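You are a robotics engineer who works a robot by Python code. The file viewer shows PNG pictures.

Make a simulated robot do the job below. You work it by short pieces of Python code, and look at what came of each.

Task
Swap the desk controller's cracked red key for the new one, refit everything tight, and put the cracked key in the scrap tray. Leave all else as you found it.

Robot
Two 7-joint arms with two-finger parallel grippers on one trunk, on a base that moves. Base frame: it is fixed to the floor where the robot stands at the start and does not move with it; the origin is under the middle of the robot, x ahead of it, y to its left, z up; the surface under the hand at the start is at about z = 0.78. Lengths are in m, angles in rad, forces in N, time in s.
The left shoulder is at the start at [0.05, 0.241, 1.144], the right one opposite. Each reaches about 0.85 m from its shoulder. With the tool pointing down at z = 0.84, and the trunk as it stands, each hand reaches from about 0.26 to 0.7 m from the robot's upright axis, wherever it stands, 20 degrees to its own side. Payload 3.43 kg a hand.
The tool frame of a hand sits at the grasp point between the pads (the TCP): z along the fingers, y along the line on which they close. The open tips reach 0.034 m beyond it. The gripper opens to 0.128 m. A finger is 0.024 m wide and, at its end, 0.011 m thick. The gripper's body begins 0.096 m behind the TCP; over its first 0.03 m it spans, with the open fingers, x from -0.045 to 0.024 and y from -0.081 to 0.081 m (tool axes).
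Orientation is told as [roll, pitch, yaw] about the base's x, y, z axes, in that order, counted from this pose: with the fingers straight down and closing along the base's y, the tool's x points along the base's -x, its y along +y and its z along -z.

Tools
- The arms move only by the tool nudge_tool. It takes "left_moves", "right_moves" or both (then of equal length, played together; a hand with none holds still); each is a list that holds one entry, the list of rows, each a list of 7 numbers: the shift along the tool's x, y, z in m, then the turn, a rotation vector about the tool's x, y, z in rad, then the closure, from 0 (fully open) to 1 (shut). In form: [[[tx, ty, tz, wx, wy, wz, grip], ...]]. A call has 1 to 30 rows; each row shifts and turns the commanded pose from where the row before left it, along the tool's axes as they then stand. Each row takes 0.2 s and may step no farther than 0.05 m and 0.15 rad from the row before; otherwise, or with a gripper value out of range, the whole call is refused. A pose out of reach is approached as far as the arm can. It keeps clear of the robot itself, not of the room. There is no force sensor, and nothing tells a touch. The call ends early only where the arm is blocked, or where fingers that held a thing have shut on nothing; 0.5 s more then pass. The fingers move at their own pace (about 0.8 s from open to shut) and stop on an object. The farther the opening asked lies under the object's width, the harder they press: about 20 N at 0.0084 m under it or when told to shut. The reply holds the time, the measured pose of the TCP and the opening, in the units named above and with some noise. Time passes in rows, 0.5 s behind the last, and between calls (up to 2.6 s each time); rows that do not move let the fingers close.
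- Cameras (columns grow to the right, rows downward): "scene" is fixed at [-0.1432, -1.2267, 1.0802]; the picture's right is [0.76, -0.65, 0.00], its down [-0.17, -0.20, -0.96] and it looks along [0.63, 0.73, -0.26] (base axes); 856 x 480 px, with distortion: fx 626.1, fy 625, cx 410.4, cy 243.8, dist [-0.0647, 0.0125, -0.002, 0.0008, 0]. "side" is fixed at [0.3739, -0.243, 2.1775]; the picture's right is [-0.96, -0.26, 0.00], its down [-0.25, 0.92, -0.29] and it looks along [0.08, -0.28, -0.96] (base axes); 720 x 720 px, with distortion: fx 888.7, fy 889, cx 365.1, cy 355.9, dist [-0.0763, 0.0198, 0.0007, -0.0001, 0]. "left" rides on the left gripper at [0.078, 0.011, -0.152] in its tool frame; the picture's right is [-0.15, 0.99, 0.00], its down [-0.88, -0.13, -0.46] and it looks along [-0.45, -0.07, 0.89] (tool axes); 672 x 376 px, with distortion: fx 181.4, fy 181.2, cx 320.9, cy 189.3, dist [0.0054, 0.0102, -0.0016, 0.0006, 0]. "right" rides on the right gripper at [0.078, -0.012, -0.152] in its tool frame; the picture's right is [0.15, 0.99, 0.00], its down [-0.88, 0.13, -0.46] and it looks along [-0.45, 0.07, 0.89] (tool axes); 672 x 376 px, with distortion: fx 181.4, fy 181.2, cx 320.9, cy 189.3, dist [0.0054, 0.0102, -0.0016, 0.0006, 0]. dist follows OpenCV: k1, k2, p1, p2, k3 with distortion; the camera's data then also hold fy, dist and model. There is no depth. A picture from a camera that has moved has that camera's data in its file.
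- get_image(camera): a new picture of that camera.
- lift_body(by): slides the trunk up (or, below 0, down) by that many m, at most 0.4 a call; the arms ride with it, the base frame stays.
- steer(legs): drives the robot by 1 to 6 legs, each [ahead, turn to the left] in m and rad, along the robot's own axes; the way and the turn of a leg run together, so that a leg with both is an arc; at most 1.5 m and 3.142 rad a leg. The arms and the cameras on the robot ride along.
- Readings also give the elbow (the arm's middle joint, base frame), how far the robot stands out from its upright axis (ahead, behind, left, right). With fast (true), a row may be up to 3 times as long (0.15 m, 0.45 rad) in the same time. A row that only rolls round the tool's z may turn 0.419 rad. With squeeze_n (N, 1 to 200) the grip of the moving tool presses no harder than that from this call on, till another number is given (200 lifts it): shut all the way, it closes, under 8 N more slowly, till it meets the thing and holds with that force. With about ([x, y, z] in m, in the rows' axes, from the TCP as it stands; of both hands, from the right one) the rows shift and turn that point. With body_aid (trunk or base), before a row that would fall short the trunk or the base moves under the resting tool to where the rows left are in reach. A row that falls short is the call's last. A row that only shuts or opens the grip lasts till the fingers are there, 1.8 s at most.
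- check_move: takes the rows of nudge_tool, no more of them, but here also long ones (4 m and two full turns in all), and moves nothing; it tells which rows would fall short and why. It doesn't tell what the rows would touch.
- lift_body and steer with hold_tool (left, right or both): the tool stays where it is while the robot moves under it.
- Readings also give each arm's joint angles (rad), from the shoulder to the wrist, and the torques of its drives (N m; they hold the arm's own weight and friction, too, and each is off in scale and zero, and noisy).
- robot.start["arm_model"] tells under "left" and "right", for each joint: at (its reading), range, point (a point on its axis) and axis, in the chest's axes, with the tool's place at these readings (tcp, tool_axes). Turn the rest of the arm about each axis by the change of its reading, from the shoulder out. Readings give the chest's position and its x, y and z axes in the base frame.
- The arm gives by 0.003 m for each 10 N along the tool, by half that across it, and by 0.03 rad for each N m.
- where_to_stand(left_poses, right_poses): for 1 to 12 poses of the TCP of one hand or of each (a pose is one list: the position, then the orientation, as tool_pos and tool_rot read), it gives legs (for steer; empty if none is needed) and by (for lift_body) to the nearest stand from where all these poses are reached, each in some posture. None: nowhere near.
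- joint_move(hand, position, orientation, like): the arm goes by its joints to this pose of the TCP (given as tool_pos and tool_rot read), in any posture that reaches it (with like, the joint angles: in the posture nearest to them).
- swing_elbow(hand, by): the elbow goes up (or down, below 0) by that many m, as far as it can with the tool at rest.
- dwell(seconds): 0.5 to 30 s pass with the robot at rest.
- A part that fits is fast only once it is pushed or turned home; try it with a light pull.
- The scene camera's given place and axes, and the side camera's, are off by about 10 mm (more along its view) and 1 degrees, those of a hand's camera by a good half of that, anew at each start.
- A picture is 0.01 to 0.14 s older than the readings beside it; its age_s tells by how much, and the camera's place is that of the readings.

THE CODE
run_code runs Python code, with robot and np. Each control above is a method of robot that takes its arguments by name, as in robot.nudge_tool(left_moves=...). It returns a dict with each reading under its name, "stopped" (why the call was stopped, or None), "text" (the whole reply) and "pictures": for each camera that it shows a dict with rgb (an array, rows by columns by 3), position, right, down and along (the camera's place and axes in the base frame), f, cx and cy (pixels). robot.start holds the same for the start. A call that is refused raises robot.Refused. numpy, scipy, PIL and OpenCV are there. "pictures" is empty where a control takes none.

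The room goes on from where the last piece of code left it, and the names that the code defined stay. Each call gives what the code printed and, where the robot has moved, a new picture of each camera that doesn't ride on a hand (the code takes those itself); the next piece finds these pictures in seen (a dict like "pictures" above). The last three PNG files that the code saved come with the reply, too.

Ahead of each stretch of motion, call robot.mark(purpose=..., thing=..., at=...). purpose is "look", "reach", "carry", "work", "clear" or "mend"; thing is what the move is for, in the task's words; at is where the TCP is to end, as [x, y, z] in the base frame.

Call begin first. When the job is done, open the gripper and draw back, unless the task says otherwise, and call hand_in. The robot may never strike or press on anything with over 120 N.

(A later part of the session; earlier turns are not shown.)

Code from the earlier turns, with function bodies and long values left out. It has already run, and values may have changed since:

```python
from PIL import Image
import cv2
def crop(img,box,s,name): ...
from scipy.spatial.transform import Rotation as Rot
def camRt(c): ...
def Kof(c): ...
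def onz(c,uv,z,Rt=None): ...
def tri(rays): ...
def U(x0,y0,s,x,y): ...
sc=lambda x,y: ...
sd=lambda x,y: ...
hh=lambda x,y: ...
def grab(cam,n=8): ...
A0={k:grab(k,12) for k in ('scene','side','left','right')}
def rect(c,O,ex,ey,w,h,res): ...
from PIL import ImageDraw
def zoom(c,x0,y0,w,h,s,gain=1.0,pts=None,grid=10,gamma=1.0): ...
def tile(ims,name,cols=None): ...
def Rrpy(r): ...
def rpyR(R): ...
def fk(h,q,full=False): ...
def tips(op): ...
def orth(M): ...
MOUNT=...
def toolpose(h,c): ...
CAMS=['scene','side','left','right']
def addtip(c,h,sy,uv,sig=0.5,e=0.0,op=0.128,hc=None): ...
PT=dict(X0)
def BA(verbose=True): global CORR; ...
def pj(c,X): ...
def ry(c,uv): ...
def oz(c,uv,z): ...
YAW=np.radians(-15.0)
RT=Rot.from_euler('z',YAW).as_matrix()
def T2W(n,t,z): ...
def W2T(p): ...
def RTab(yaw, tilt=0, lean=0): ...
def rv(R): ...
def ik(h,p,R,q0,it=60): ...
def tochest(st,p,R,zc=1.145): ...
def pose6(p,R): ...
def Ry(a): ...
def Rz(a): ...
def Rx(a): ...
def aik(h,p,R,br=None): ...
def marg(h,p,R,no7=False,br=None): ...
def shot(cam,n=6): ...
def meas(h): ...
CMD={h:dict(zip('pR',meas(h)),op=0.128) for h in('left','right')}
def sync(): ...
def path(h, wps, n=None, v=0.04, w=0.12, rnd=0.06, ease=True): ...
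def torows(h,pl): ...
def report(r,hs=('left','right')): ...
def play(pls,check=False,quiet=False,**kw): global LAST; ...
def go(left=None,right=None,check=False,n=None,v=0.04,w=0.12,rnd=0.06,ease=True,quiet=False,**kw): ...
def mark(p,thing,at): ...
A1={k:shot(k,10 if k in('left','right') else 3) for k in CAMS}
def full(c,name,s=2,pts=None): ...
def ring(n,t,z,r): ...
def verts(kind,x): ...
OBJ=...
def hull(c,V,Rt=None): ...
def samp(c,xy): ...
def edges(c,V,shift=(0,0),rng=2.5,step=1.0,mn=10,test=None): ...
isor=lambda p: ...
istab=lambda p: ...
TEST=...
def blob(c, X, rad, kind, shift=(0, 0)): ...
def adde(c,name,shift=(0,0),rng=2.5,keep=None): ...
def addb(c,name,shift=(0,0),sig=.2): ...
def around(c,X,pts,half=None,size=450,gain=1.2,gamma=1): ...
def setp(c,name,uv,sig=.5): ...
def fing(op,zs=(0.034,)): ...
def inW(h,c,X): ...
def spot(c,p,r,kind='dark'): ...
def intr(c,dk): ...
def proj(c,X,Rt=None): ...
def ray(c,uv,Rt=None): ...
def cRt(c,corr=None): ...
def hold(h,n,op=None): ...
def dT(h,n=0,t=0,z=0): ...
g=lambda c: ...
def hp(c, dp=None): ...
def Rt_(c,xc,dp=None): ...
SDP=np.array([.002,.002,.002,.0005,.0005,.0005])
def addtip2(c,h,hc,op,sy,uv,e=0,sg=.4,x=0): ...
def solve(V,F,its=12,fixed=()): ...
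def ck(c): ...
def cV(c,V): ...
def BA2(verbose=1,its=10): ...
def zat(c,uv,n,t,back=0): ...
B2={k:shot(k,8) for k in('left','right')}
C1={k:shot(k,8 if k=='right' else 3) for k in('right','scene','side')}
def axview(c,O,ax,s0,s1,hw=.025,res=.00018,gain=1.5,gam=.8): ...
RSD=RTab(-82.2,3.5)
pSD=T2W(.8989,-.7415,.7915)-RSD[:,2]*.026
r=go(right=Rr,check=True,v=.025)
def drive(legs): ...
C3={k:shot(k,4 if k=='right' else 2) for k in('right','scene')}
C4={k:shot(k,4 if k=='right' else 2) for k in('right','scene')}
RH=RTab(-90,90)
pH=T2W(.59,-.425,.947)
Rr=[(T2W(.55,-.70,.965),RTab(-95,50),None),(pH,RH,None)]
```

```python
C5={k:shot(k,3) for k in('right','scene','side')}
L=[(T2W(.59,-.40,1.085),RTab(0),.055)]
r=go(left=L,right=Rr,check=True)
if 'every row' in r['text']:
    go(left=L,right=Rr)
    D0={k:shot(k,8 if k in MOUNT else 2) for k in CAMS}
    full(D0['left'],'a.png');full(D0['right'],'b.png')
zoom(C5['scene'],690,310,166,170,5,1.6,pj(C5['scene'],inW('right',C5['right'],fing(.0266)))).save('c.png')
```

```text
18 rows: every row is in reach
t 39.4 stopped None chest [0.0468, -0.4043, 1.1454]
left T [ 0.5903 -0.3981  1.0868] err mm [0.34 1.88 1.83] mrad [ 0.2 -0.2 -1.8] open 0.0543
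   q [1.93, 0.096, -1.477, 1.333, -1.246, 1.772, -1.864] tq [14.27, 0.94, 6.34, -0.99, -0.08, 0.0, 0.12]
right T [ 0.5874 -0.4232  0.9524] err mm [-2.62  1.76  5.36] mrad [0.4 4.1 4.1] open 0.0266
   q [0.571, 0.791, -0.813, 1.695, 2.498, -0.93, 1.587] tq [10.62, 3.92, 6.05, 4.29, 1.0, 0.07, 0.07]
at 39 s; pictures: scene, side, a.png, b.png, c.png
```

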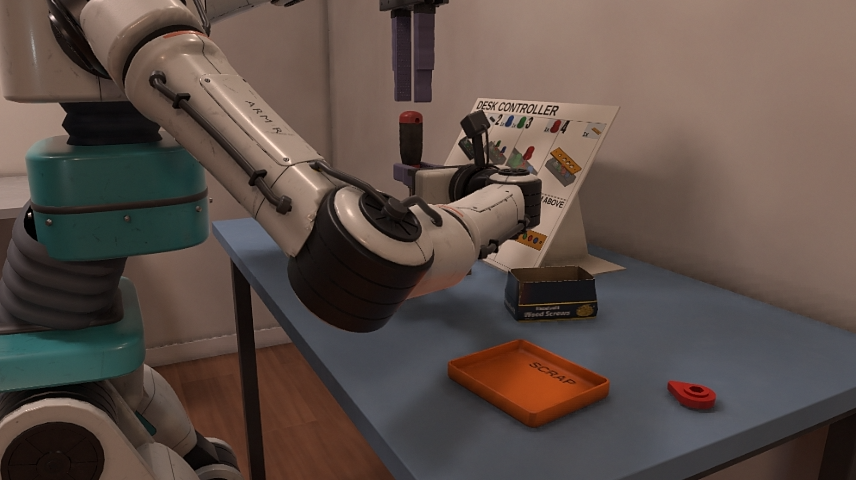

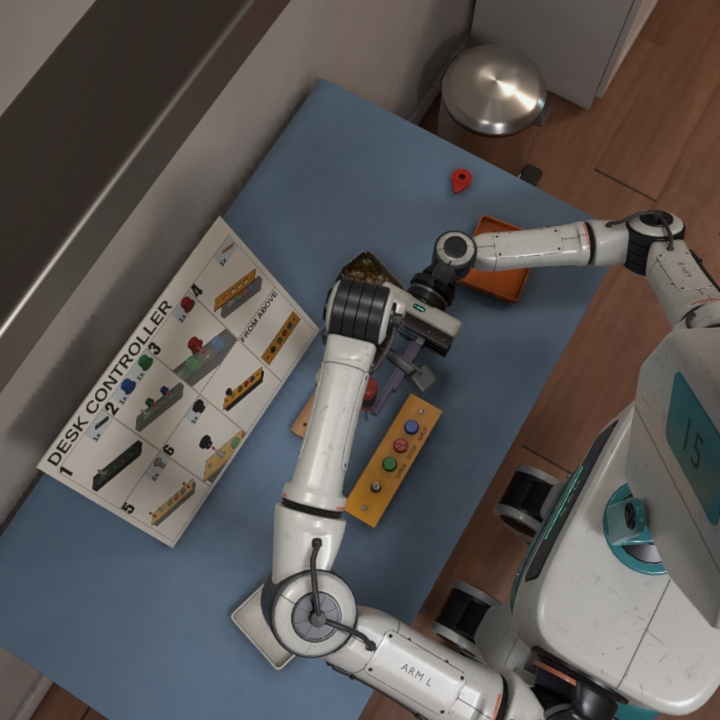

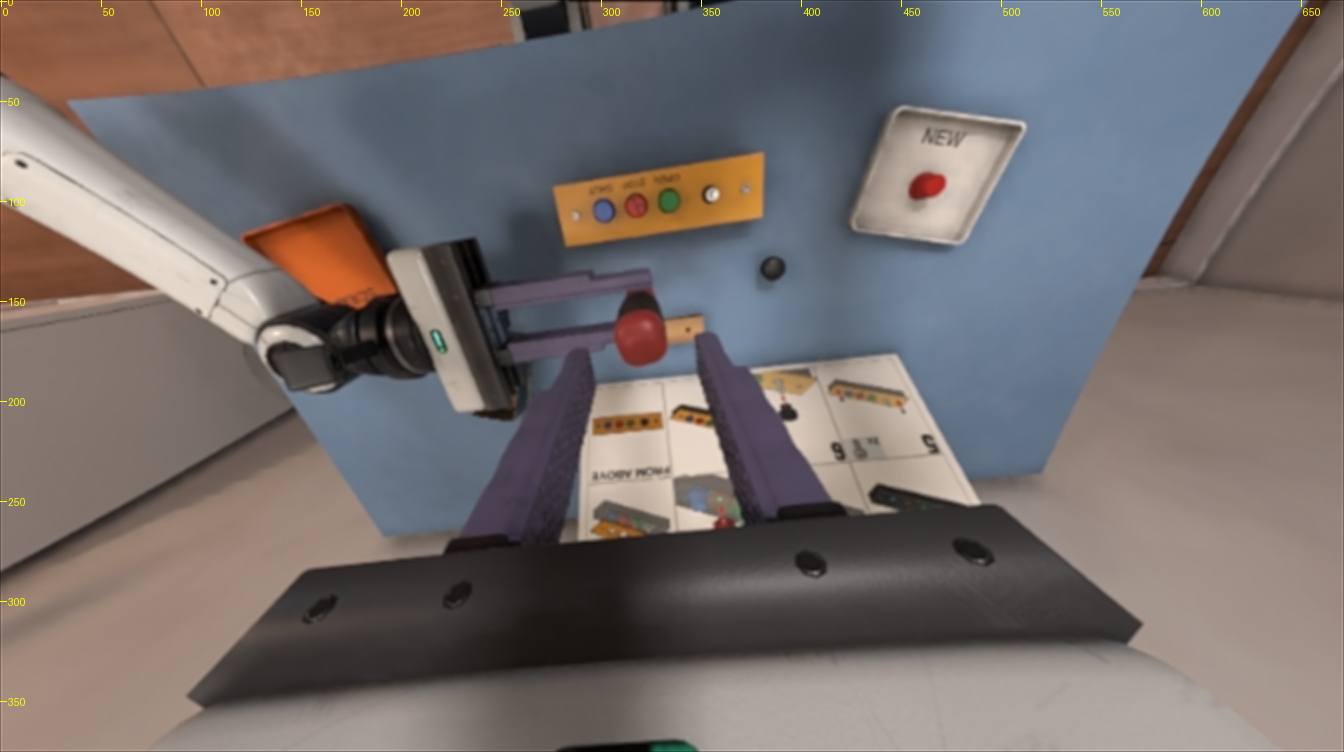

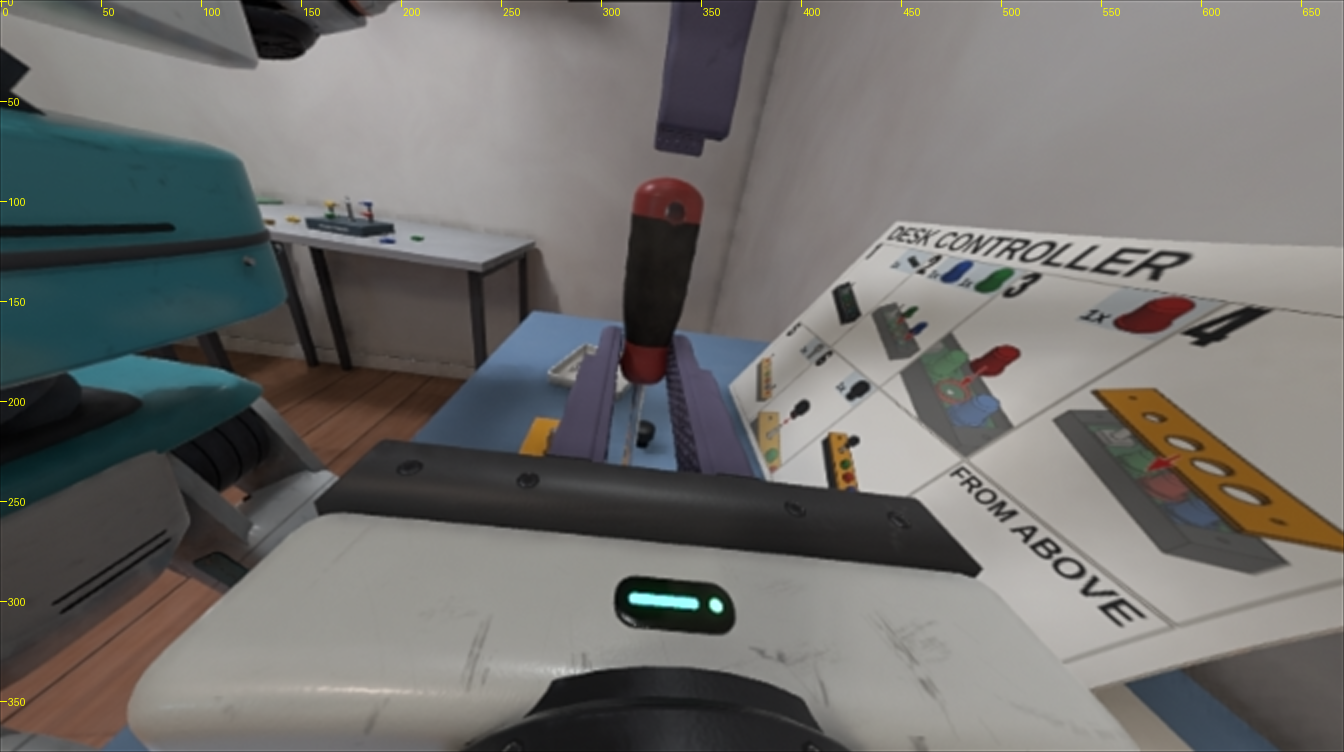

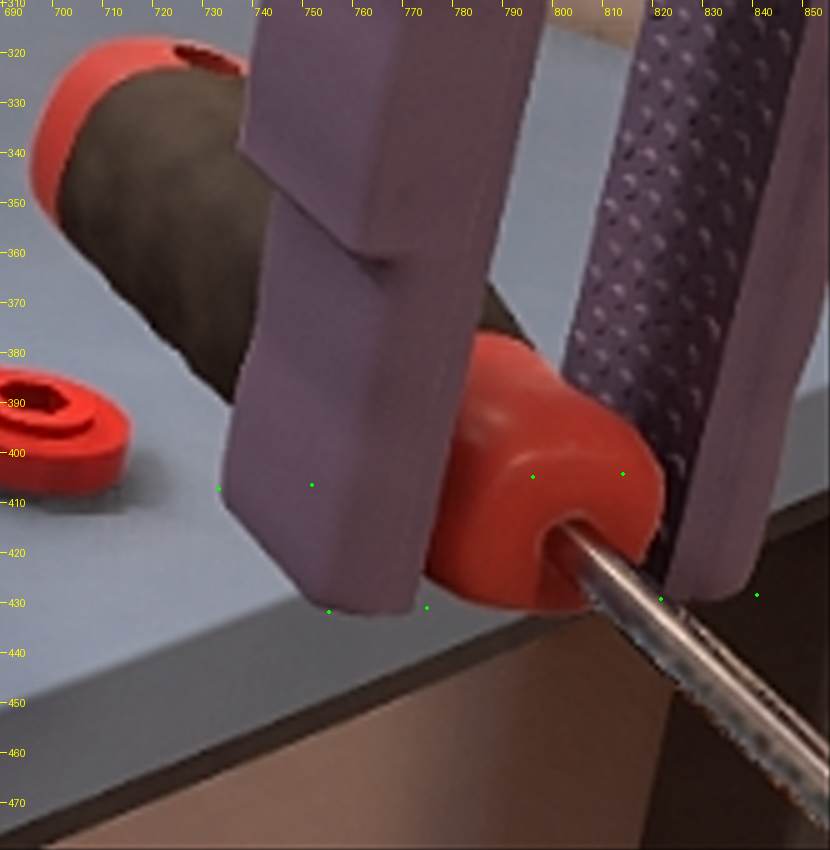

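```python
Rr_,tr_=hp(C3['right'])
Nk=Rr_.T@(T2W(.9009,-.7563,.7905)-tr_); Tp=Rr_.T@(T2W(.9146,-.857,.7843)-tr_); print(Nk,Tp)
def sdview(c,hc,Nk,Tp,**k):
    R,t=hp(hc); a=R@(Tp-Nk); return axview(c,R@Nk+t,a/np.linalg.norm(a),-.115,.11,hw=.022,res=.0002,**k)
tile([sdview(c,hc,Nk,Tp) for c,hc in((C4['right'],C4['right']),(D0['right'],D0['right']),(C4['scene'],C4['right']),(D0['scene'],D0['right']),(C5['scene'],C5['right']))],'a.png',1)
def top(c,n,t,z,half,res,gain=1.3,marks=(),gam=1.0,grid=.005):
    # view from above: right = -t ... drawn with n up, t to the left
    g=np.arange(-half,half,res); u,v=np.meshgrid(g,g); X=np.stack([n-v,t-u,np.full_like(u,z)],-1)@RT.T
    p=pj(c,X.reshape(-1,3)).reshape(u.shape+(2,)).astype(np.float32)
    im=Image.fromarray((255*np.clip(cv2.remap(c['rgbf'],p[...,0],p[...,1],cv2.INTER_CUBIC)*gain/255,0,1)**gam).astype(np.uint8)); d=ImageDraw.Draw(im)
    if grid:
        k=int(half/grid)
        for i in range(-k,k+1):
            for j in range(-k,k+1):
                x=(i*grid+half)/res;y=(j*grid+half)/res; d.ellipse([x-1,y-1,x+1,y+1],fill=(0,255,255) if i==j==0 else (0,255,0))
    for a,b,r in marks:
        x=(t-b+half)/res;y=(n-a+half)/res; d.ellipse([x-r/res,y-r/res,x+r/res,y+r/res],outline=(0,255,255))
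    return im
R,t=hp(D0['right']); bt=W2T(R@(Nk-.93*(Tp-Nk))+t); print(bt)
top(D0['left'],*bt,.03,.0001,2).save('b.png')
```

```text
[-0.016  -0.0004  0.0239] [-0.1179 -0.0005  0.0239]
[ 0.5873 -0.3994  1.031 ]
at 39 s; pictures: a.png, b.png
```

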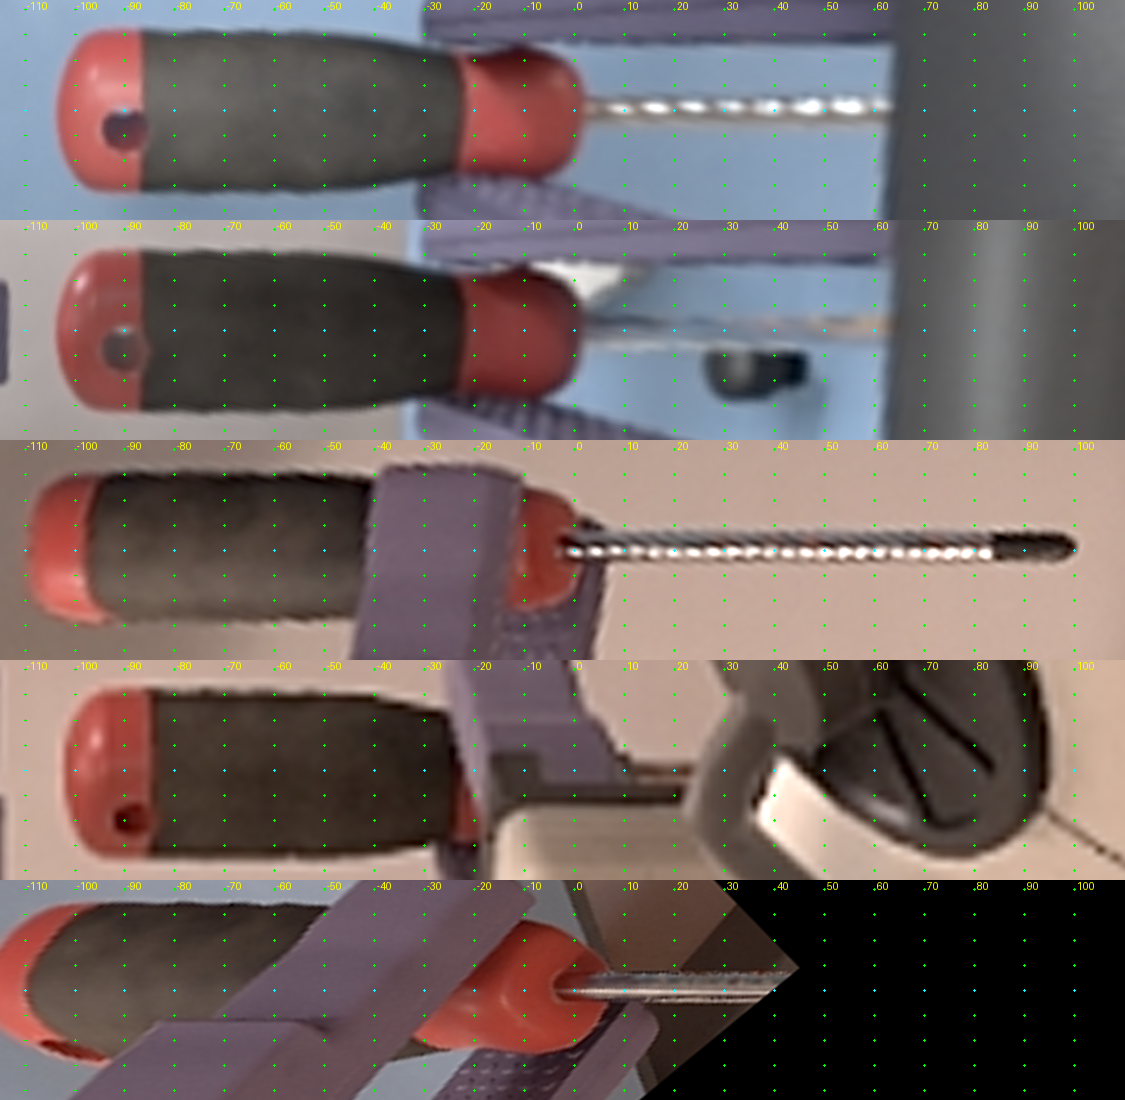

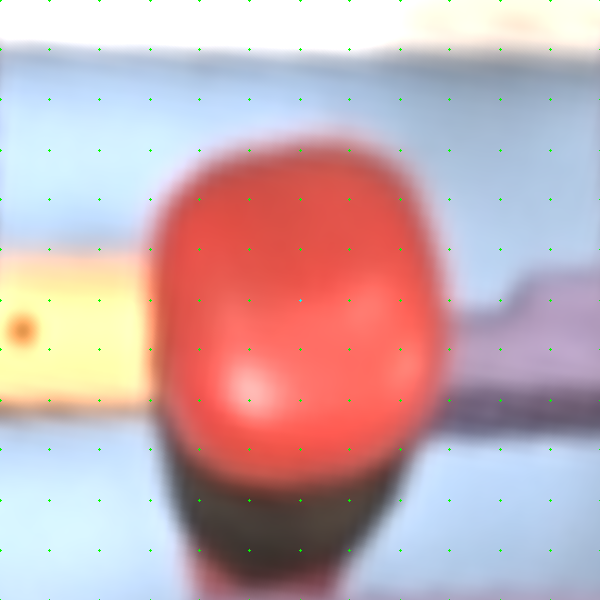

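```python
Nk=Nk+[0,0.0002,.0004]; Tp=Tp+[0,0,.0006]
def sdpose(hpose,s=-.072,yaw=12):
    t,R=hpose; a=R@(Tp-Nk); a/=np.linalg.norm(a); p=R@Nk+t+s*a
    y=RTab(yaw)[:,1]; y=y-a*(a@y); y/=np.linalg.norm(y); return p,np.stack([np.cross(y,a),y,a],1)
pL,RL=sdpose(meas('right')); print(W2T(pL),W2T(RL[:,2]))
L=[(pL+[0,0,.04],RL,.05),(pL,None,.046)]
r=go(left=L,check=True,v=.02)
if 'every row' in r['text']:
    mark('reach','screwdriver',pL); go(left=L,v=.02); report(LAST,['right'])
    D1={k:shot(k,6 if k in MOUNT else 2) for k in ('left','right','scene')}
    pl,Rl=meas('left'); pL2,RL2=sdpose(meas('right')); print('in left frame',Rl.T@(pL2-pl)*1000,rv(Rl.T@RL2)*1000)
    tile([zoom(D1['left'],260,120,120,120,4,1.5),zoom(D1['right'],270,70,120,120,4,1.5),zoom(D1['scene'],370,95,80,80,6,1.5)],'a.png')
```

```text
[ 0.5875 -0.3992  1.0083] [-0.0072  0.0027 -1.    ]
6 rows: every row is in reach
t 41.0 stopped None chest [0.0456, -0.4034, 1.1438]
left T [ 0.5863 -0.3987  1.0099] err mm [-1.22  0.48  1.63] mrad [-7.3 -5.3  2.1] open 0.0464
   q [1.838, 0.134, -1.581, 1.47, -1.307, 1.618, -1.6] tq [14.24, 0.32, 6.87, -0.95, -0.17, -0.03, 0.08]
t 41.0 stopped None chest [0.0456, -0.4034, 1.1438]
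right T [ 0.5874 -0.4235  0.9526] err mm [-2.64  1.53  5.57] mrad [-0.1  3.9  4.7] open 0.0266
   q [0.572, 0.792, -0.813, 1.696, 2.498, -0.929, 1.59] tq [9.93, 3.12, 6.25, 3.96, 1.05, 0.04, 0.01]
in left frame [-1.0093 -0.9074  1.424 ] [-7.6799  3.6374  2.1011]
at 41 s; pictures: scene, side, a.png
```

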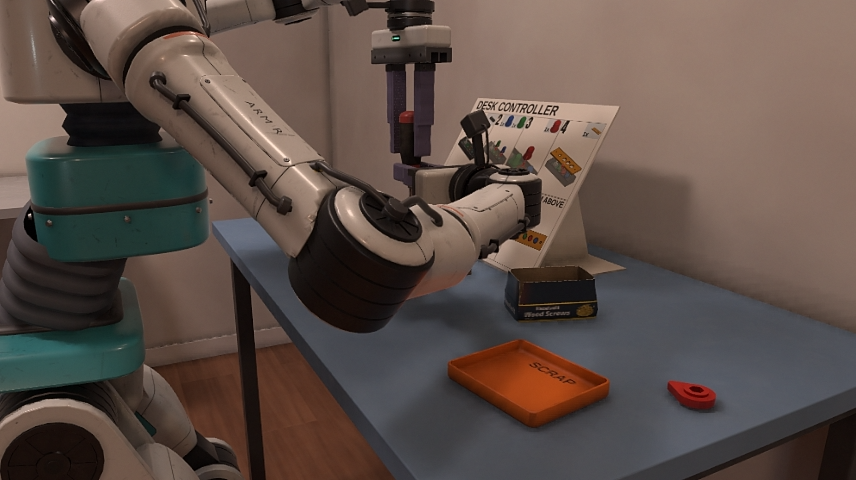

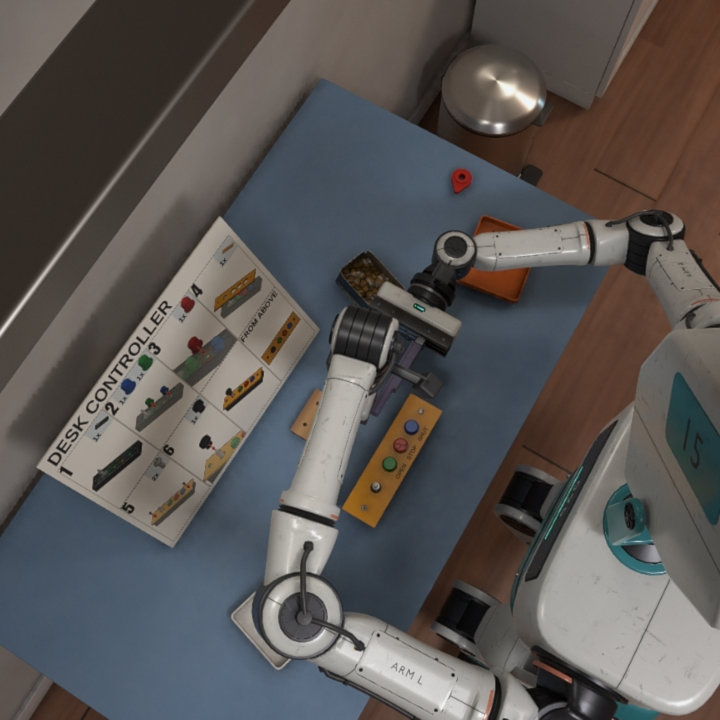

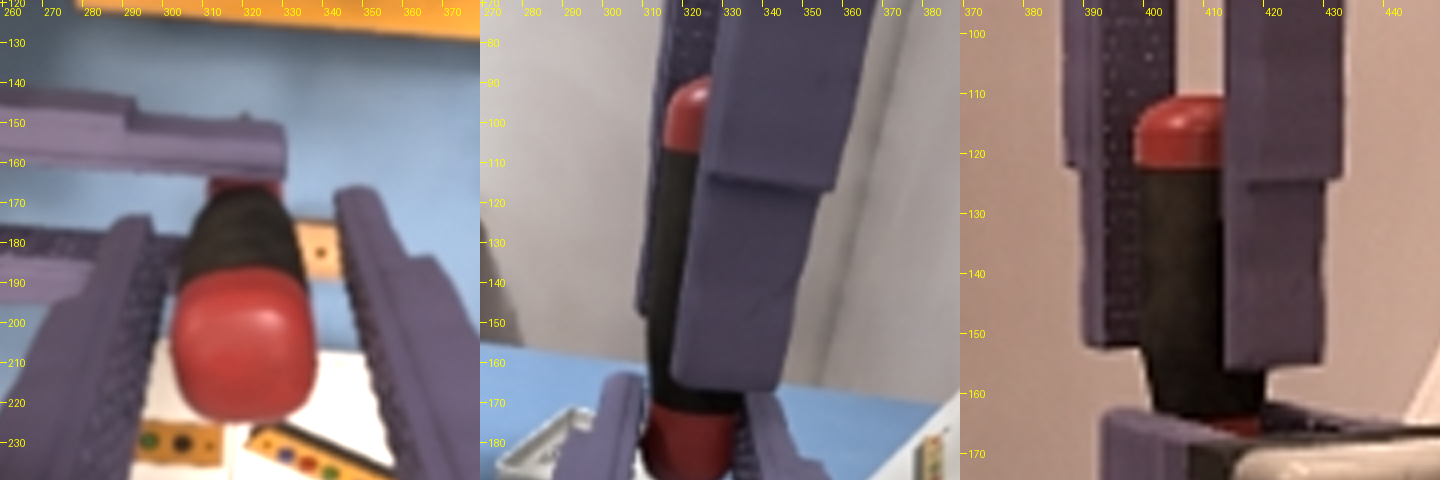

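```python
def trim(h,p,R=None,gain=1.0):
    pm,Rm=meas(h); Rn=CMD[h]['R'] if R is None else Rot.from_rotvec(gain*rv(R@Rm.T)).as_matrix()@CMD[h]['R']
    return CMD[h]['p']+(p-pm),Rn
pL2,RL2=sdpose(meas('right'),yaw=10.5)
p_,R_=trim('left',pL2,RL2,.9)
play({'left':[(p_,R_,.04),(p_,R_,.04),(p_,R_,.012)]}); report(LAST,['right'])
HO={h:meas(h) for h in CMD}; HOC={h:dict(CMD[h]) for h in CMD}
pl,Rl=HO['left']; pL2,RL2=sdpose(HO['right']); print('in left frame',Rl.T@(pL2-pl)*1000,rv(Rl.T@RL2)*1000)
D2={k:shot(k,4 if k in MOUNT else 2) for k in ('left','right','scene')}
tile([zoom(D2['left'],260,120,120,120,4,1.5),zoom(D2['right'],260,80,160,160,3,1.5),zoom(D2['scene'],370,95,80,80,6,1.5)],'a.png')
```

```text
t 41.9 stopped None chest [0.0455, -0.4034, 1.1438]
left T [ 0.5876 -0.3996  1.0097] err mm [-1.11  0.22  2.8 ] mrad [-7.8 -2.4 -0.5] open 0.029
   q [1.831, 0.127, -1.581, 1.449, -1.307, 1.625, -1.639] tq [14.31, 0.66, 6.81, -0.77, -0.1, 0.17, 0.13]
t 41.9 stopped None chest [0.0455, -0.4034, 1.1438]
right T [ 0.5873 -0.4232  0.9526] err mm [-2.73  1.77  5.56] mrad [0.5 4.3 4.7] open 0.0266
   q [0.572, 0.791, -0.813, 1.696, 2.498, -0.929, 1.588] tq [10.3, 3.43, 6.27, 3.91, 0.99, 0.06, 0.04]
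in left frame [0.0733 0.4878 1.1784] [ -1.2507  -2.1563 -25.9932]
at 42 s; pictures: scene, side, a.png
```

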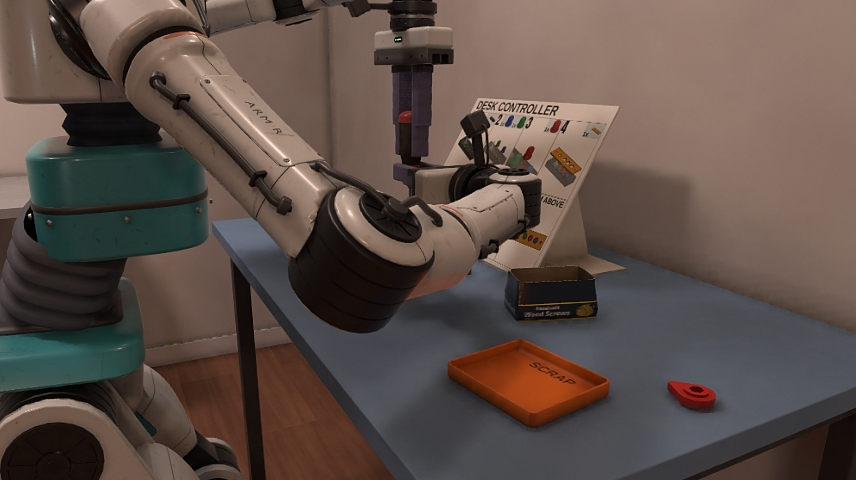

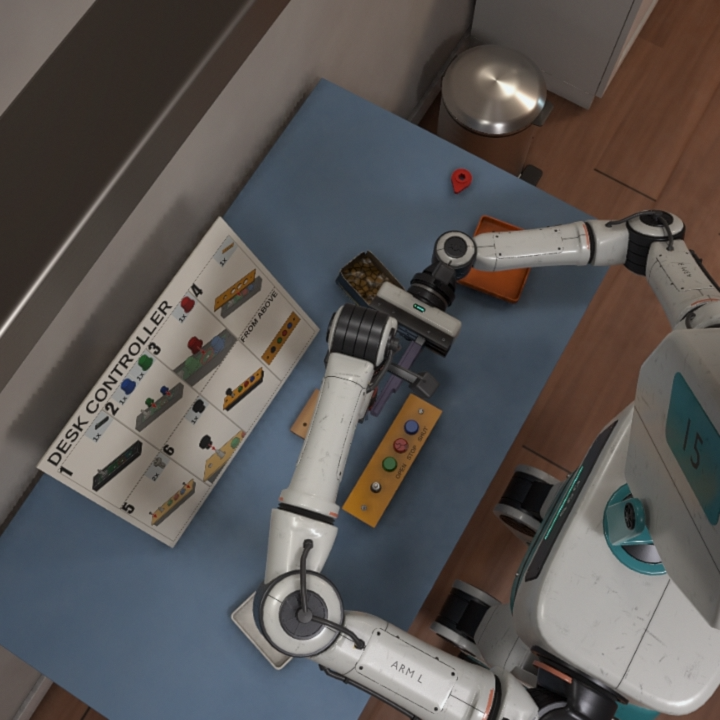

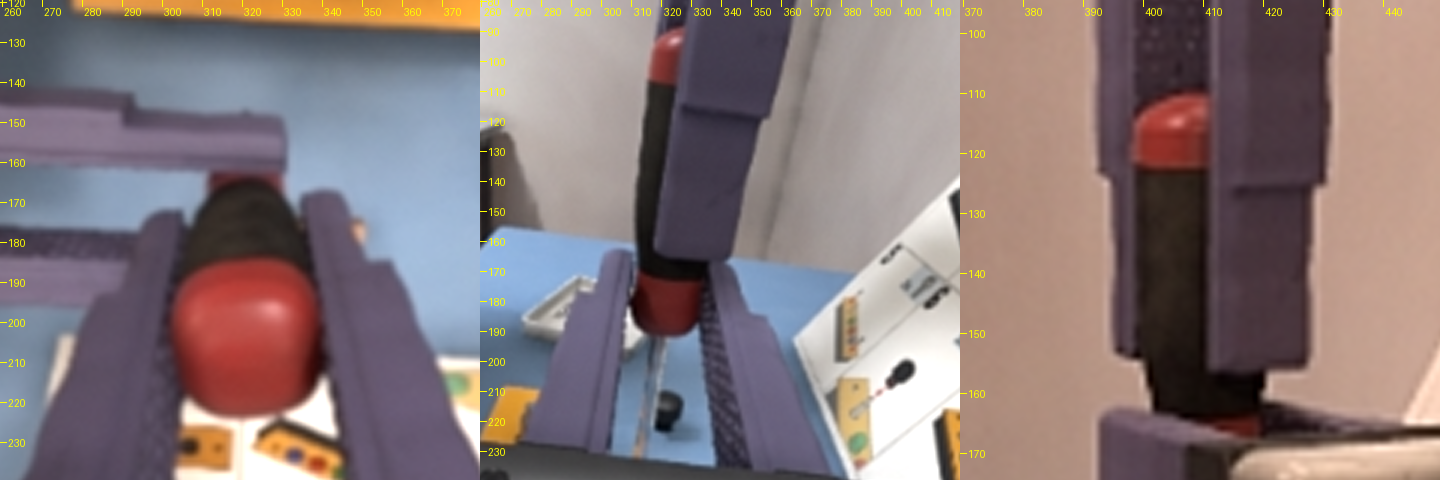

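```python
def shiftof(a,b,box):
    x0,y0,x1,y1=box; f=lambda c:cv2.GaussianBlur((c['rgbf'][...,0]-c['rgbf'][...,2])/(c['rgbf'].sum(-1)+10),(0,0),.7)[y0:y1,x0:x1].astype(np.float32)
    W=np.eye(2,3,dtype=np.float32); cc,W=cv2.findTransformECC(f(a),f(b),W,cv2.MOTION_TRANSLATION,(3,100,1e-7),None,1); return round(cc,4),W[:,2]
print(shiftof(A0['side'],C1['side'],(335,495,385,535)),shiftof(A1['side'],C1['side'],(405,385,450,417)),shiftof(A0['side'],C1['side'],(285,383,338,445)))
print(shiftof(A0['scene'],C1['scene'],(365,262,420,305)),shiftof(A0['scene'],C1['scene'],(425,250,480,282)))
for c in (B2['left'],B2['right']):
    for n in ('plate','green','redk','blue'): adde(c,n)
    for n in ('screwA','h1','h2'): addb(c,n)
adde(C1['side'],'plate')
for n in ('plate','green','redk','blue'): adde(D0['left'],n)
for n in ('screwA','screwB','h1'): addb(D0['left'],n)
setp(C1['right'],'ptr',(193.3,197.7),.6)
BA2(2)
```

```text
(0.9979, array([0.2769, 0.2367], dtype=float32)) (0.9997, array([ 0.1822, -0.0183], dtype=float32)) (0.9998, array([0.0288, 0.0287], dtype=float32))
(0.998, array([0.1641, 0.1805], dtype=float32)) (0.9996, array([0.0089, 0.0411], dtype=float32))
cost 233.6282862978247
scene [ 0.0061  0.0026  0.0028  0.0082 -0.0013 -0.0093 -0.0003 -0.0009 -0.0002  0.0001 -0.0001]
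side [ 0.0081 -0.0057 -0.0055 -0.0022  0.0018  0.0033  0.0004 -0.0002  0.0008 -0.0001 -0.0001]
left [ 0.0014  0.0049 -0.0086 -0.0007 -0.0046  0.0079  0.0001 -0.0008 -0.0016  0.0001 -0.0002]
right [ 0.0029  0.0007  0.0051 -0.0009  0.0033 -0.0097  0.0003 -0.0026  0.     -0.0001 -0.    ]
card [ 0.7464 -0.0831  0.784 ] [0.0014 0.0012 0.0015]
h1 [ 0.6722 -0.3529  0.7898] [0.0004 0.0003 0.0006]
h2 [ 0.6722 -0.3928  0.7896] [0.0004 0.0003 0.0006]
neck [ 0.8979 -0.7568  0.7923] [0.0018 0.0014 0.0016]
new [ 0.5484 -0.092   0.8055] [0.0011 0.0012 0.0018]
ptr [ 0.6696 -0.8664  0.7923] [0.001  0.0011 0.0011]
screwA [ 0.5225 -0.2848  0.8118] [0.0003 0.0003 0.0005]
screwB [ 0.5224 -0.4605  0.8117] [0.0003 0.0003 0.0005]
tc1 [0.3741 0.1753 0.7783] [0.0016 0.0021 0.0024]
tip [ 0.914  -0.8571  0.7845] [0.0017 0.0015 0.0015]
blue [ 0.5223 -0.4307  0.8192  0.0111  0.0106  0.0024] [0.0003 0.0003 0.0006]
green [ 0.5225 -0.3626  0.8184  0.0113  0.0096  0.0025] [0.0003 0.0003 0.0007]
knobh [ 0.5227 -0.3207  0.853   0.0128  0.0134  0.003 ] [0.0003 0.0003 0.0007]
plate [ 0.5227 -0.3726  0.8088 -0.0013  0.058   0.2123  0.0034] [0.0003 0.0003 0.0005]
redk [ 0.5225 -0.3966  0.8187  0.0115  0.01    0.0024] [0.0003 0.0003 0.0007]
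{'rail': array([ 0.0226, -0.1039,  0.0536,  0.0294]), 'tipg': array([0.0007, 0.0345])}
left [ 2.  -1.2  0.4  0.   0.2 -0.3]
right [ 0.1 -0.9 -0.2  0.4 -0.  -0.4]
left [ 0.1  1.6  0.1 -0.4 -0.3 -0.4]
right [ 2.1 -1.1 -0.4  0.1  0.3  0.8]
left [ 0.1  0.4 -0.1  0.2 -0.8 -0.3]
right [-0.4  0.4 -0.  -0.5  0.3 -0.2]
left [-1.2 -0.2  1.5  0.  -0.8 -0.1]
left [-0.6  0.8 -1.  -0.7 -0.2  0.4]
left [-0.9  0.4 -1.2 -0.2  1.1  0.2]
right [-0.2  0.3 -1.   0.9  0.6  0.3]
left [-1.5 -0.2 -0.3  0.1 -0.3 -0. ]
right [-0.3  0.4 -0.  -0.1 -0.   0.1]
res ('left', 'blue', 0.25) 0.4296613182528901
at 42 s; pictures: none, as the robot has not moved
```

```python
RS=RTab(-90,55); pSB=T2W(.5224,-.450,.802)-.034*RS[:,2]
mark('reach','desk controller',pSB)
play({'right':hold('right',1,.05)},quiet=True)
Rr=[(dT('right',0,-.06,0),None,.07),(pSB+T2W(0,-.025,.045),RS,.08),(pSB,None,.078)]
r=go(right=Rr,check=True,v=.03)
if 'every row' in r['text']:
    go(right=Rr,v=.03); report(LAST,['left'])
    E0={k:shot(k,8 if k in MOUNT else 2) for k in ('left','right','scene')}
    TIP=np.array([0,.0005,.175])
    tw=inW('left',E0['left'],TIP)
    tile([around(E0[k],tw,pj(E0[k],tw),20,450,1.5) for k in E0],'a.png'); full(E0['right'],'b.png')
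```

```text
11 rows: every row is in reach
t 45.4 stopped None chest [0.0455, -0.4035, 1.1438]
right T [ 0.5201 -0.4744  0.8218] err mm [-2.29  3.42  0.28] mrad [5.9 4.7 8.3] open 0.0778
   q [0.607, 1.04, -1.038, 1.957, 1.899, -0.826, 1.991] tq [8.02, 4.92, 5.63, 3.65, 0.51, 0.47, 0.07]
t 45.4 stopped None chest [0.0455, -0.4035, 1.1438]
left T [ 0.5876 -0.3996  1.0096] err mm [-1.1   0.22  2.7 ] mrad [-7.3 -2.3 -0.4] open 0.029
   q [1.831, 0.127, -1.581, 1.449, -1.307, 1.625, -1.639] tq [14.85, 0.62, 7.07, -1.25, -0.11, 0.07, 0.14]
at 45 s; pictures: scene, side, a.png, b.png
```

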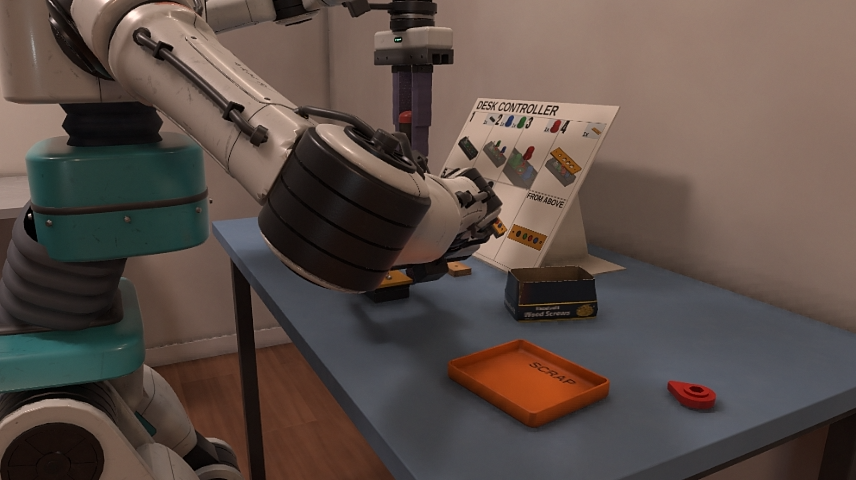

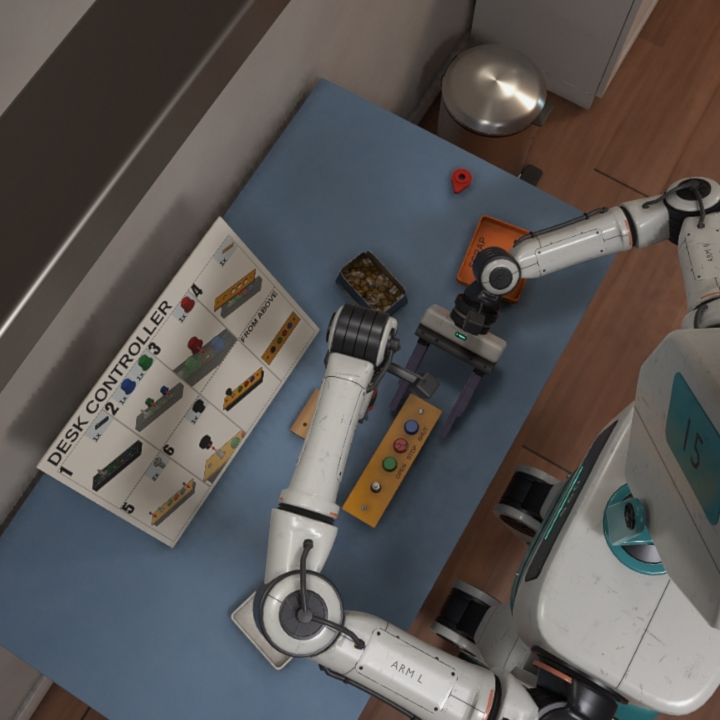

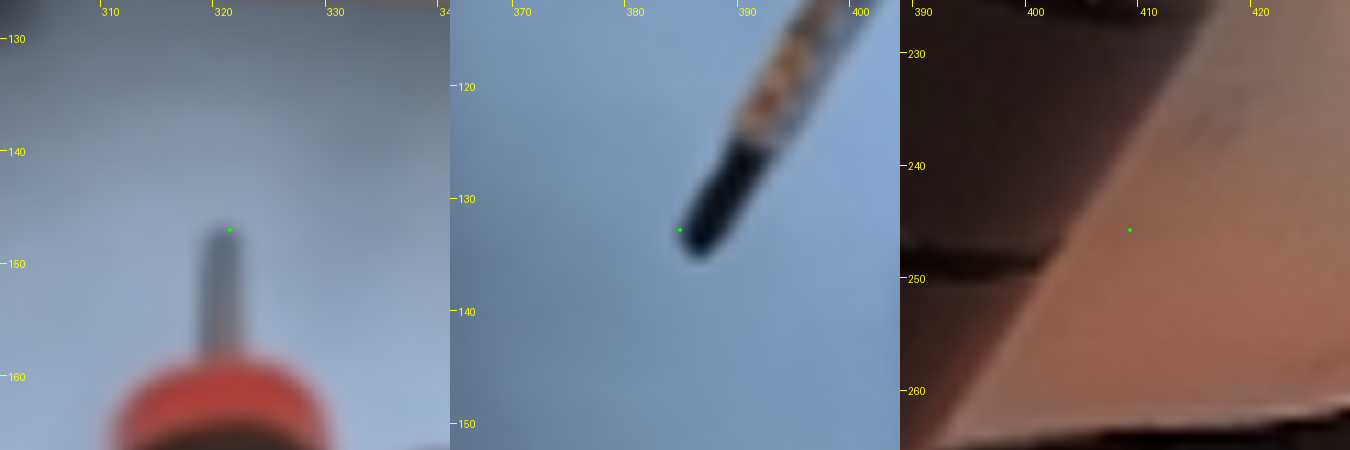

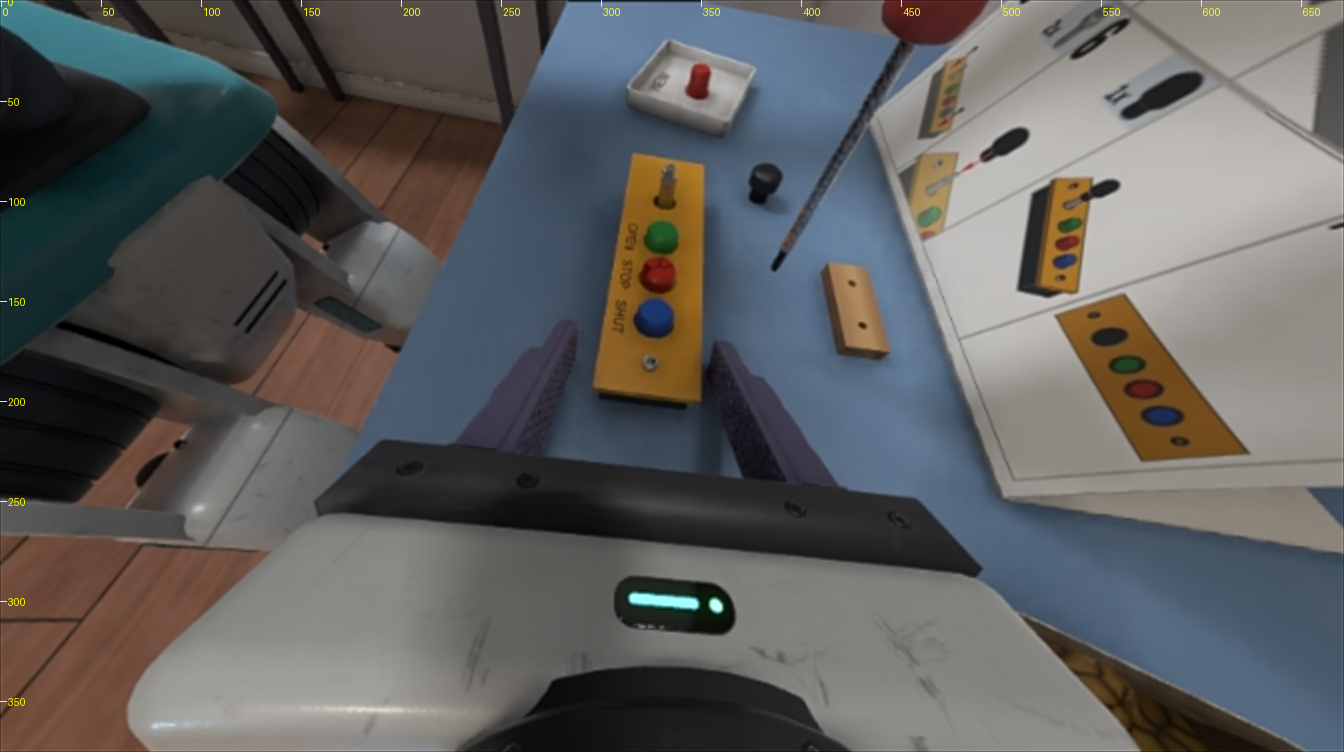

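```python
def localize(c,objs=('plate','green','redk','blue'),pts=('h1','h2'),verbose=True,keep=None):
    c['dp']=np.zeros(6)
    for rep in range(2):
        F=[];k=('d',id(c)); V={k:c['dp']}
        for n in objs:
            Vx=verts(*OBJ[n][:2]); e=edges(c,Vx,rng=2.0,test=TEST.get(n))
            if len(e)<8: continue
            def f(V,Vx=Vx,e=e):
                eq=hull(c,Vx,cV(c,V))[1]; d=(e@eq[:,:2].T+eq[:,2]).max(1); return (d-.7*np.clip(d,-1,1).mean())/.25
            F.append(([k],f,min(1,(12 if OBJ[n][0]=='box' else 4)/len(e)),1.5,n))
        for n in pts:
            uv=blob(c,PT[n],.0045 if n[0]=='s' else .003,'metal' if n[0]=='s' else 'dark')
            if np.isfinite(uv).all() and np.linalg.norm(uv-pj(c,PT[n])[0])<2.5: F.append(([k],lambda V,n=n,uv=uv:(proj(c,PT[n],cV(c,V))[0]-uv)/.2,1,2,n))
        F.append(([k],lambda V:V[k]/SDP,1,99,'prior'))
        solve(V,F,6); c['dp']=V[k]
    if verbose: print('loc',c['cam'],(c['dp']*1000).round(1),{f[4]:round(float(np.median(np.abs(f[1](V)))),1) for f in F})
for k in MOUNT: localize(E0[k],pts=('h1','h2','screwB'))
SB=np.array([.5223,-.4605,.8122]); SA=np.array([.5221,-.2848,.8122])
p_,R_=trim('right',pSB+T2W(0,.003,0),RS,.7)
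def drv(S,dz,yaw,tip=None):
    R=RTab(yaw); return T2W(S[0],S[1],S[2]+dz)-R@(TIP if tip is None else tip),R
pB,RB=drv(SB,.012,-65)
mark('carry','screwdriver',pB)
pl=path('left',[(pB,RB,None)],w=.13)
pr=[(p_,R_,.078)]*3+[(p_,R_,.066)]+[(p_,R_,.045)]*(len(pl)-4)
r=play({'left':pl,'right':pr},check=True)
if 'every row' in r['text']:
    play({'left':pl,'right':pr}); print(LAST['left joints allow a turn about the tool\'s z of'])
    E1={k:shot(k,8) for k in MOUNT}
    for k in MOUNT: localize(E1[k])
    ims=[]
    for E in(E0,E1):
        tw=inW('left',E['left'],TIP); Rh,th=hp(E['left']); ln=np.array([TIP-[0,0,d] for d in(0,.015,.03,.06,.1)])@Rh.T+th
        ims+=[around(E[k],tw,pj(E[k],np.vstack([ln,T2W(*SB)])),22,500,1.5) for k in MOUNT]
    tile(ims,'a.png',2)
```

```text
loc left [-0.6 -1.5 -0.8  0.5 -0.1 -0.1] {'plate': 0.3, 'green': 0.6, 'redk': 0.6, 'blue': 0.5, 'screwB': 0.3, 'prior': 0.3}
loc right [-0.3 -0.6 -0.2 -0.7 -0.1 -0. ] {'plate': 0.3, 'green': 1.1, 'redk': 1.2, 'blue': 0.7, 'h1': 0.4, 'h2': 0.2, 'screwB': 0.2, 'prior': 0.2}
12 rows: every row is in reach
t 48.1 stopped None chest [0.0459, -0.4041, 1.1435]
left T [ 0.5215 -0.4615  1.002 ] err mm [-0.37 -0.82  2.84] mrad [-4.7 -7.1 -0.7] open 0.029
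   q [1.782, -0.023, -1.492, 1.541, -1.367, 1.644, -2.704] tq [13.05, 0.05, 7.57, -1.18, -0.06, 0.21, 0.08]
right T [ 0.521  -0.4754  0.8224] err mm [-3.69  2.91  1.13] mrad [0.3 3.6 4.1] open 0.0577
   q [0.614, 1.044, -1.042, 1.965, 1.88, -0.819, 2.016] tq [8.02, 4.24, 5.36, 3.29, 0.52, 0.0, 0.09]
[0.175, -6.109]
loc left [ 3.6  0.9  6.6  0.3  1.4 -0.4] {'plate': 1.0, 'green': 0.8, 'redk': 0.7, 'blue': 1.0, 'h1': 1.7, 'h2': 1.4, 'prior': 1.3}
loc right [-0.8  0.3  0.3  1.3  0.1 -0.4] {'plate': 0.4, 'green': 1.0, 'redk': 1.0, 'blue': 1.5, 'h1': 0.3, 'h2': 0.5, 'prior': 0.3}
at 48 s; pictures: scene, side, a.png
```

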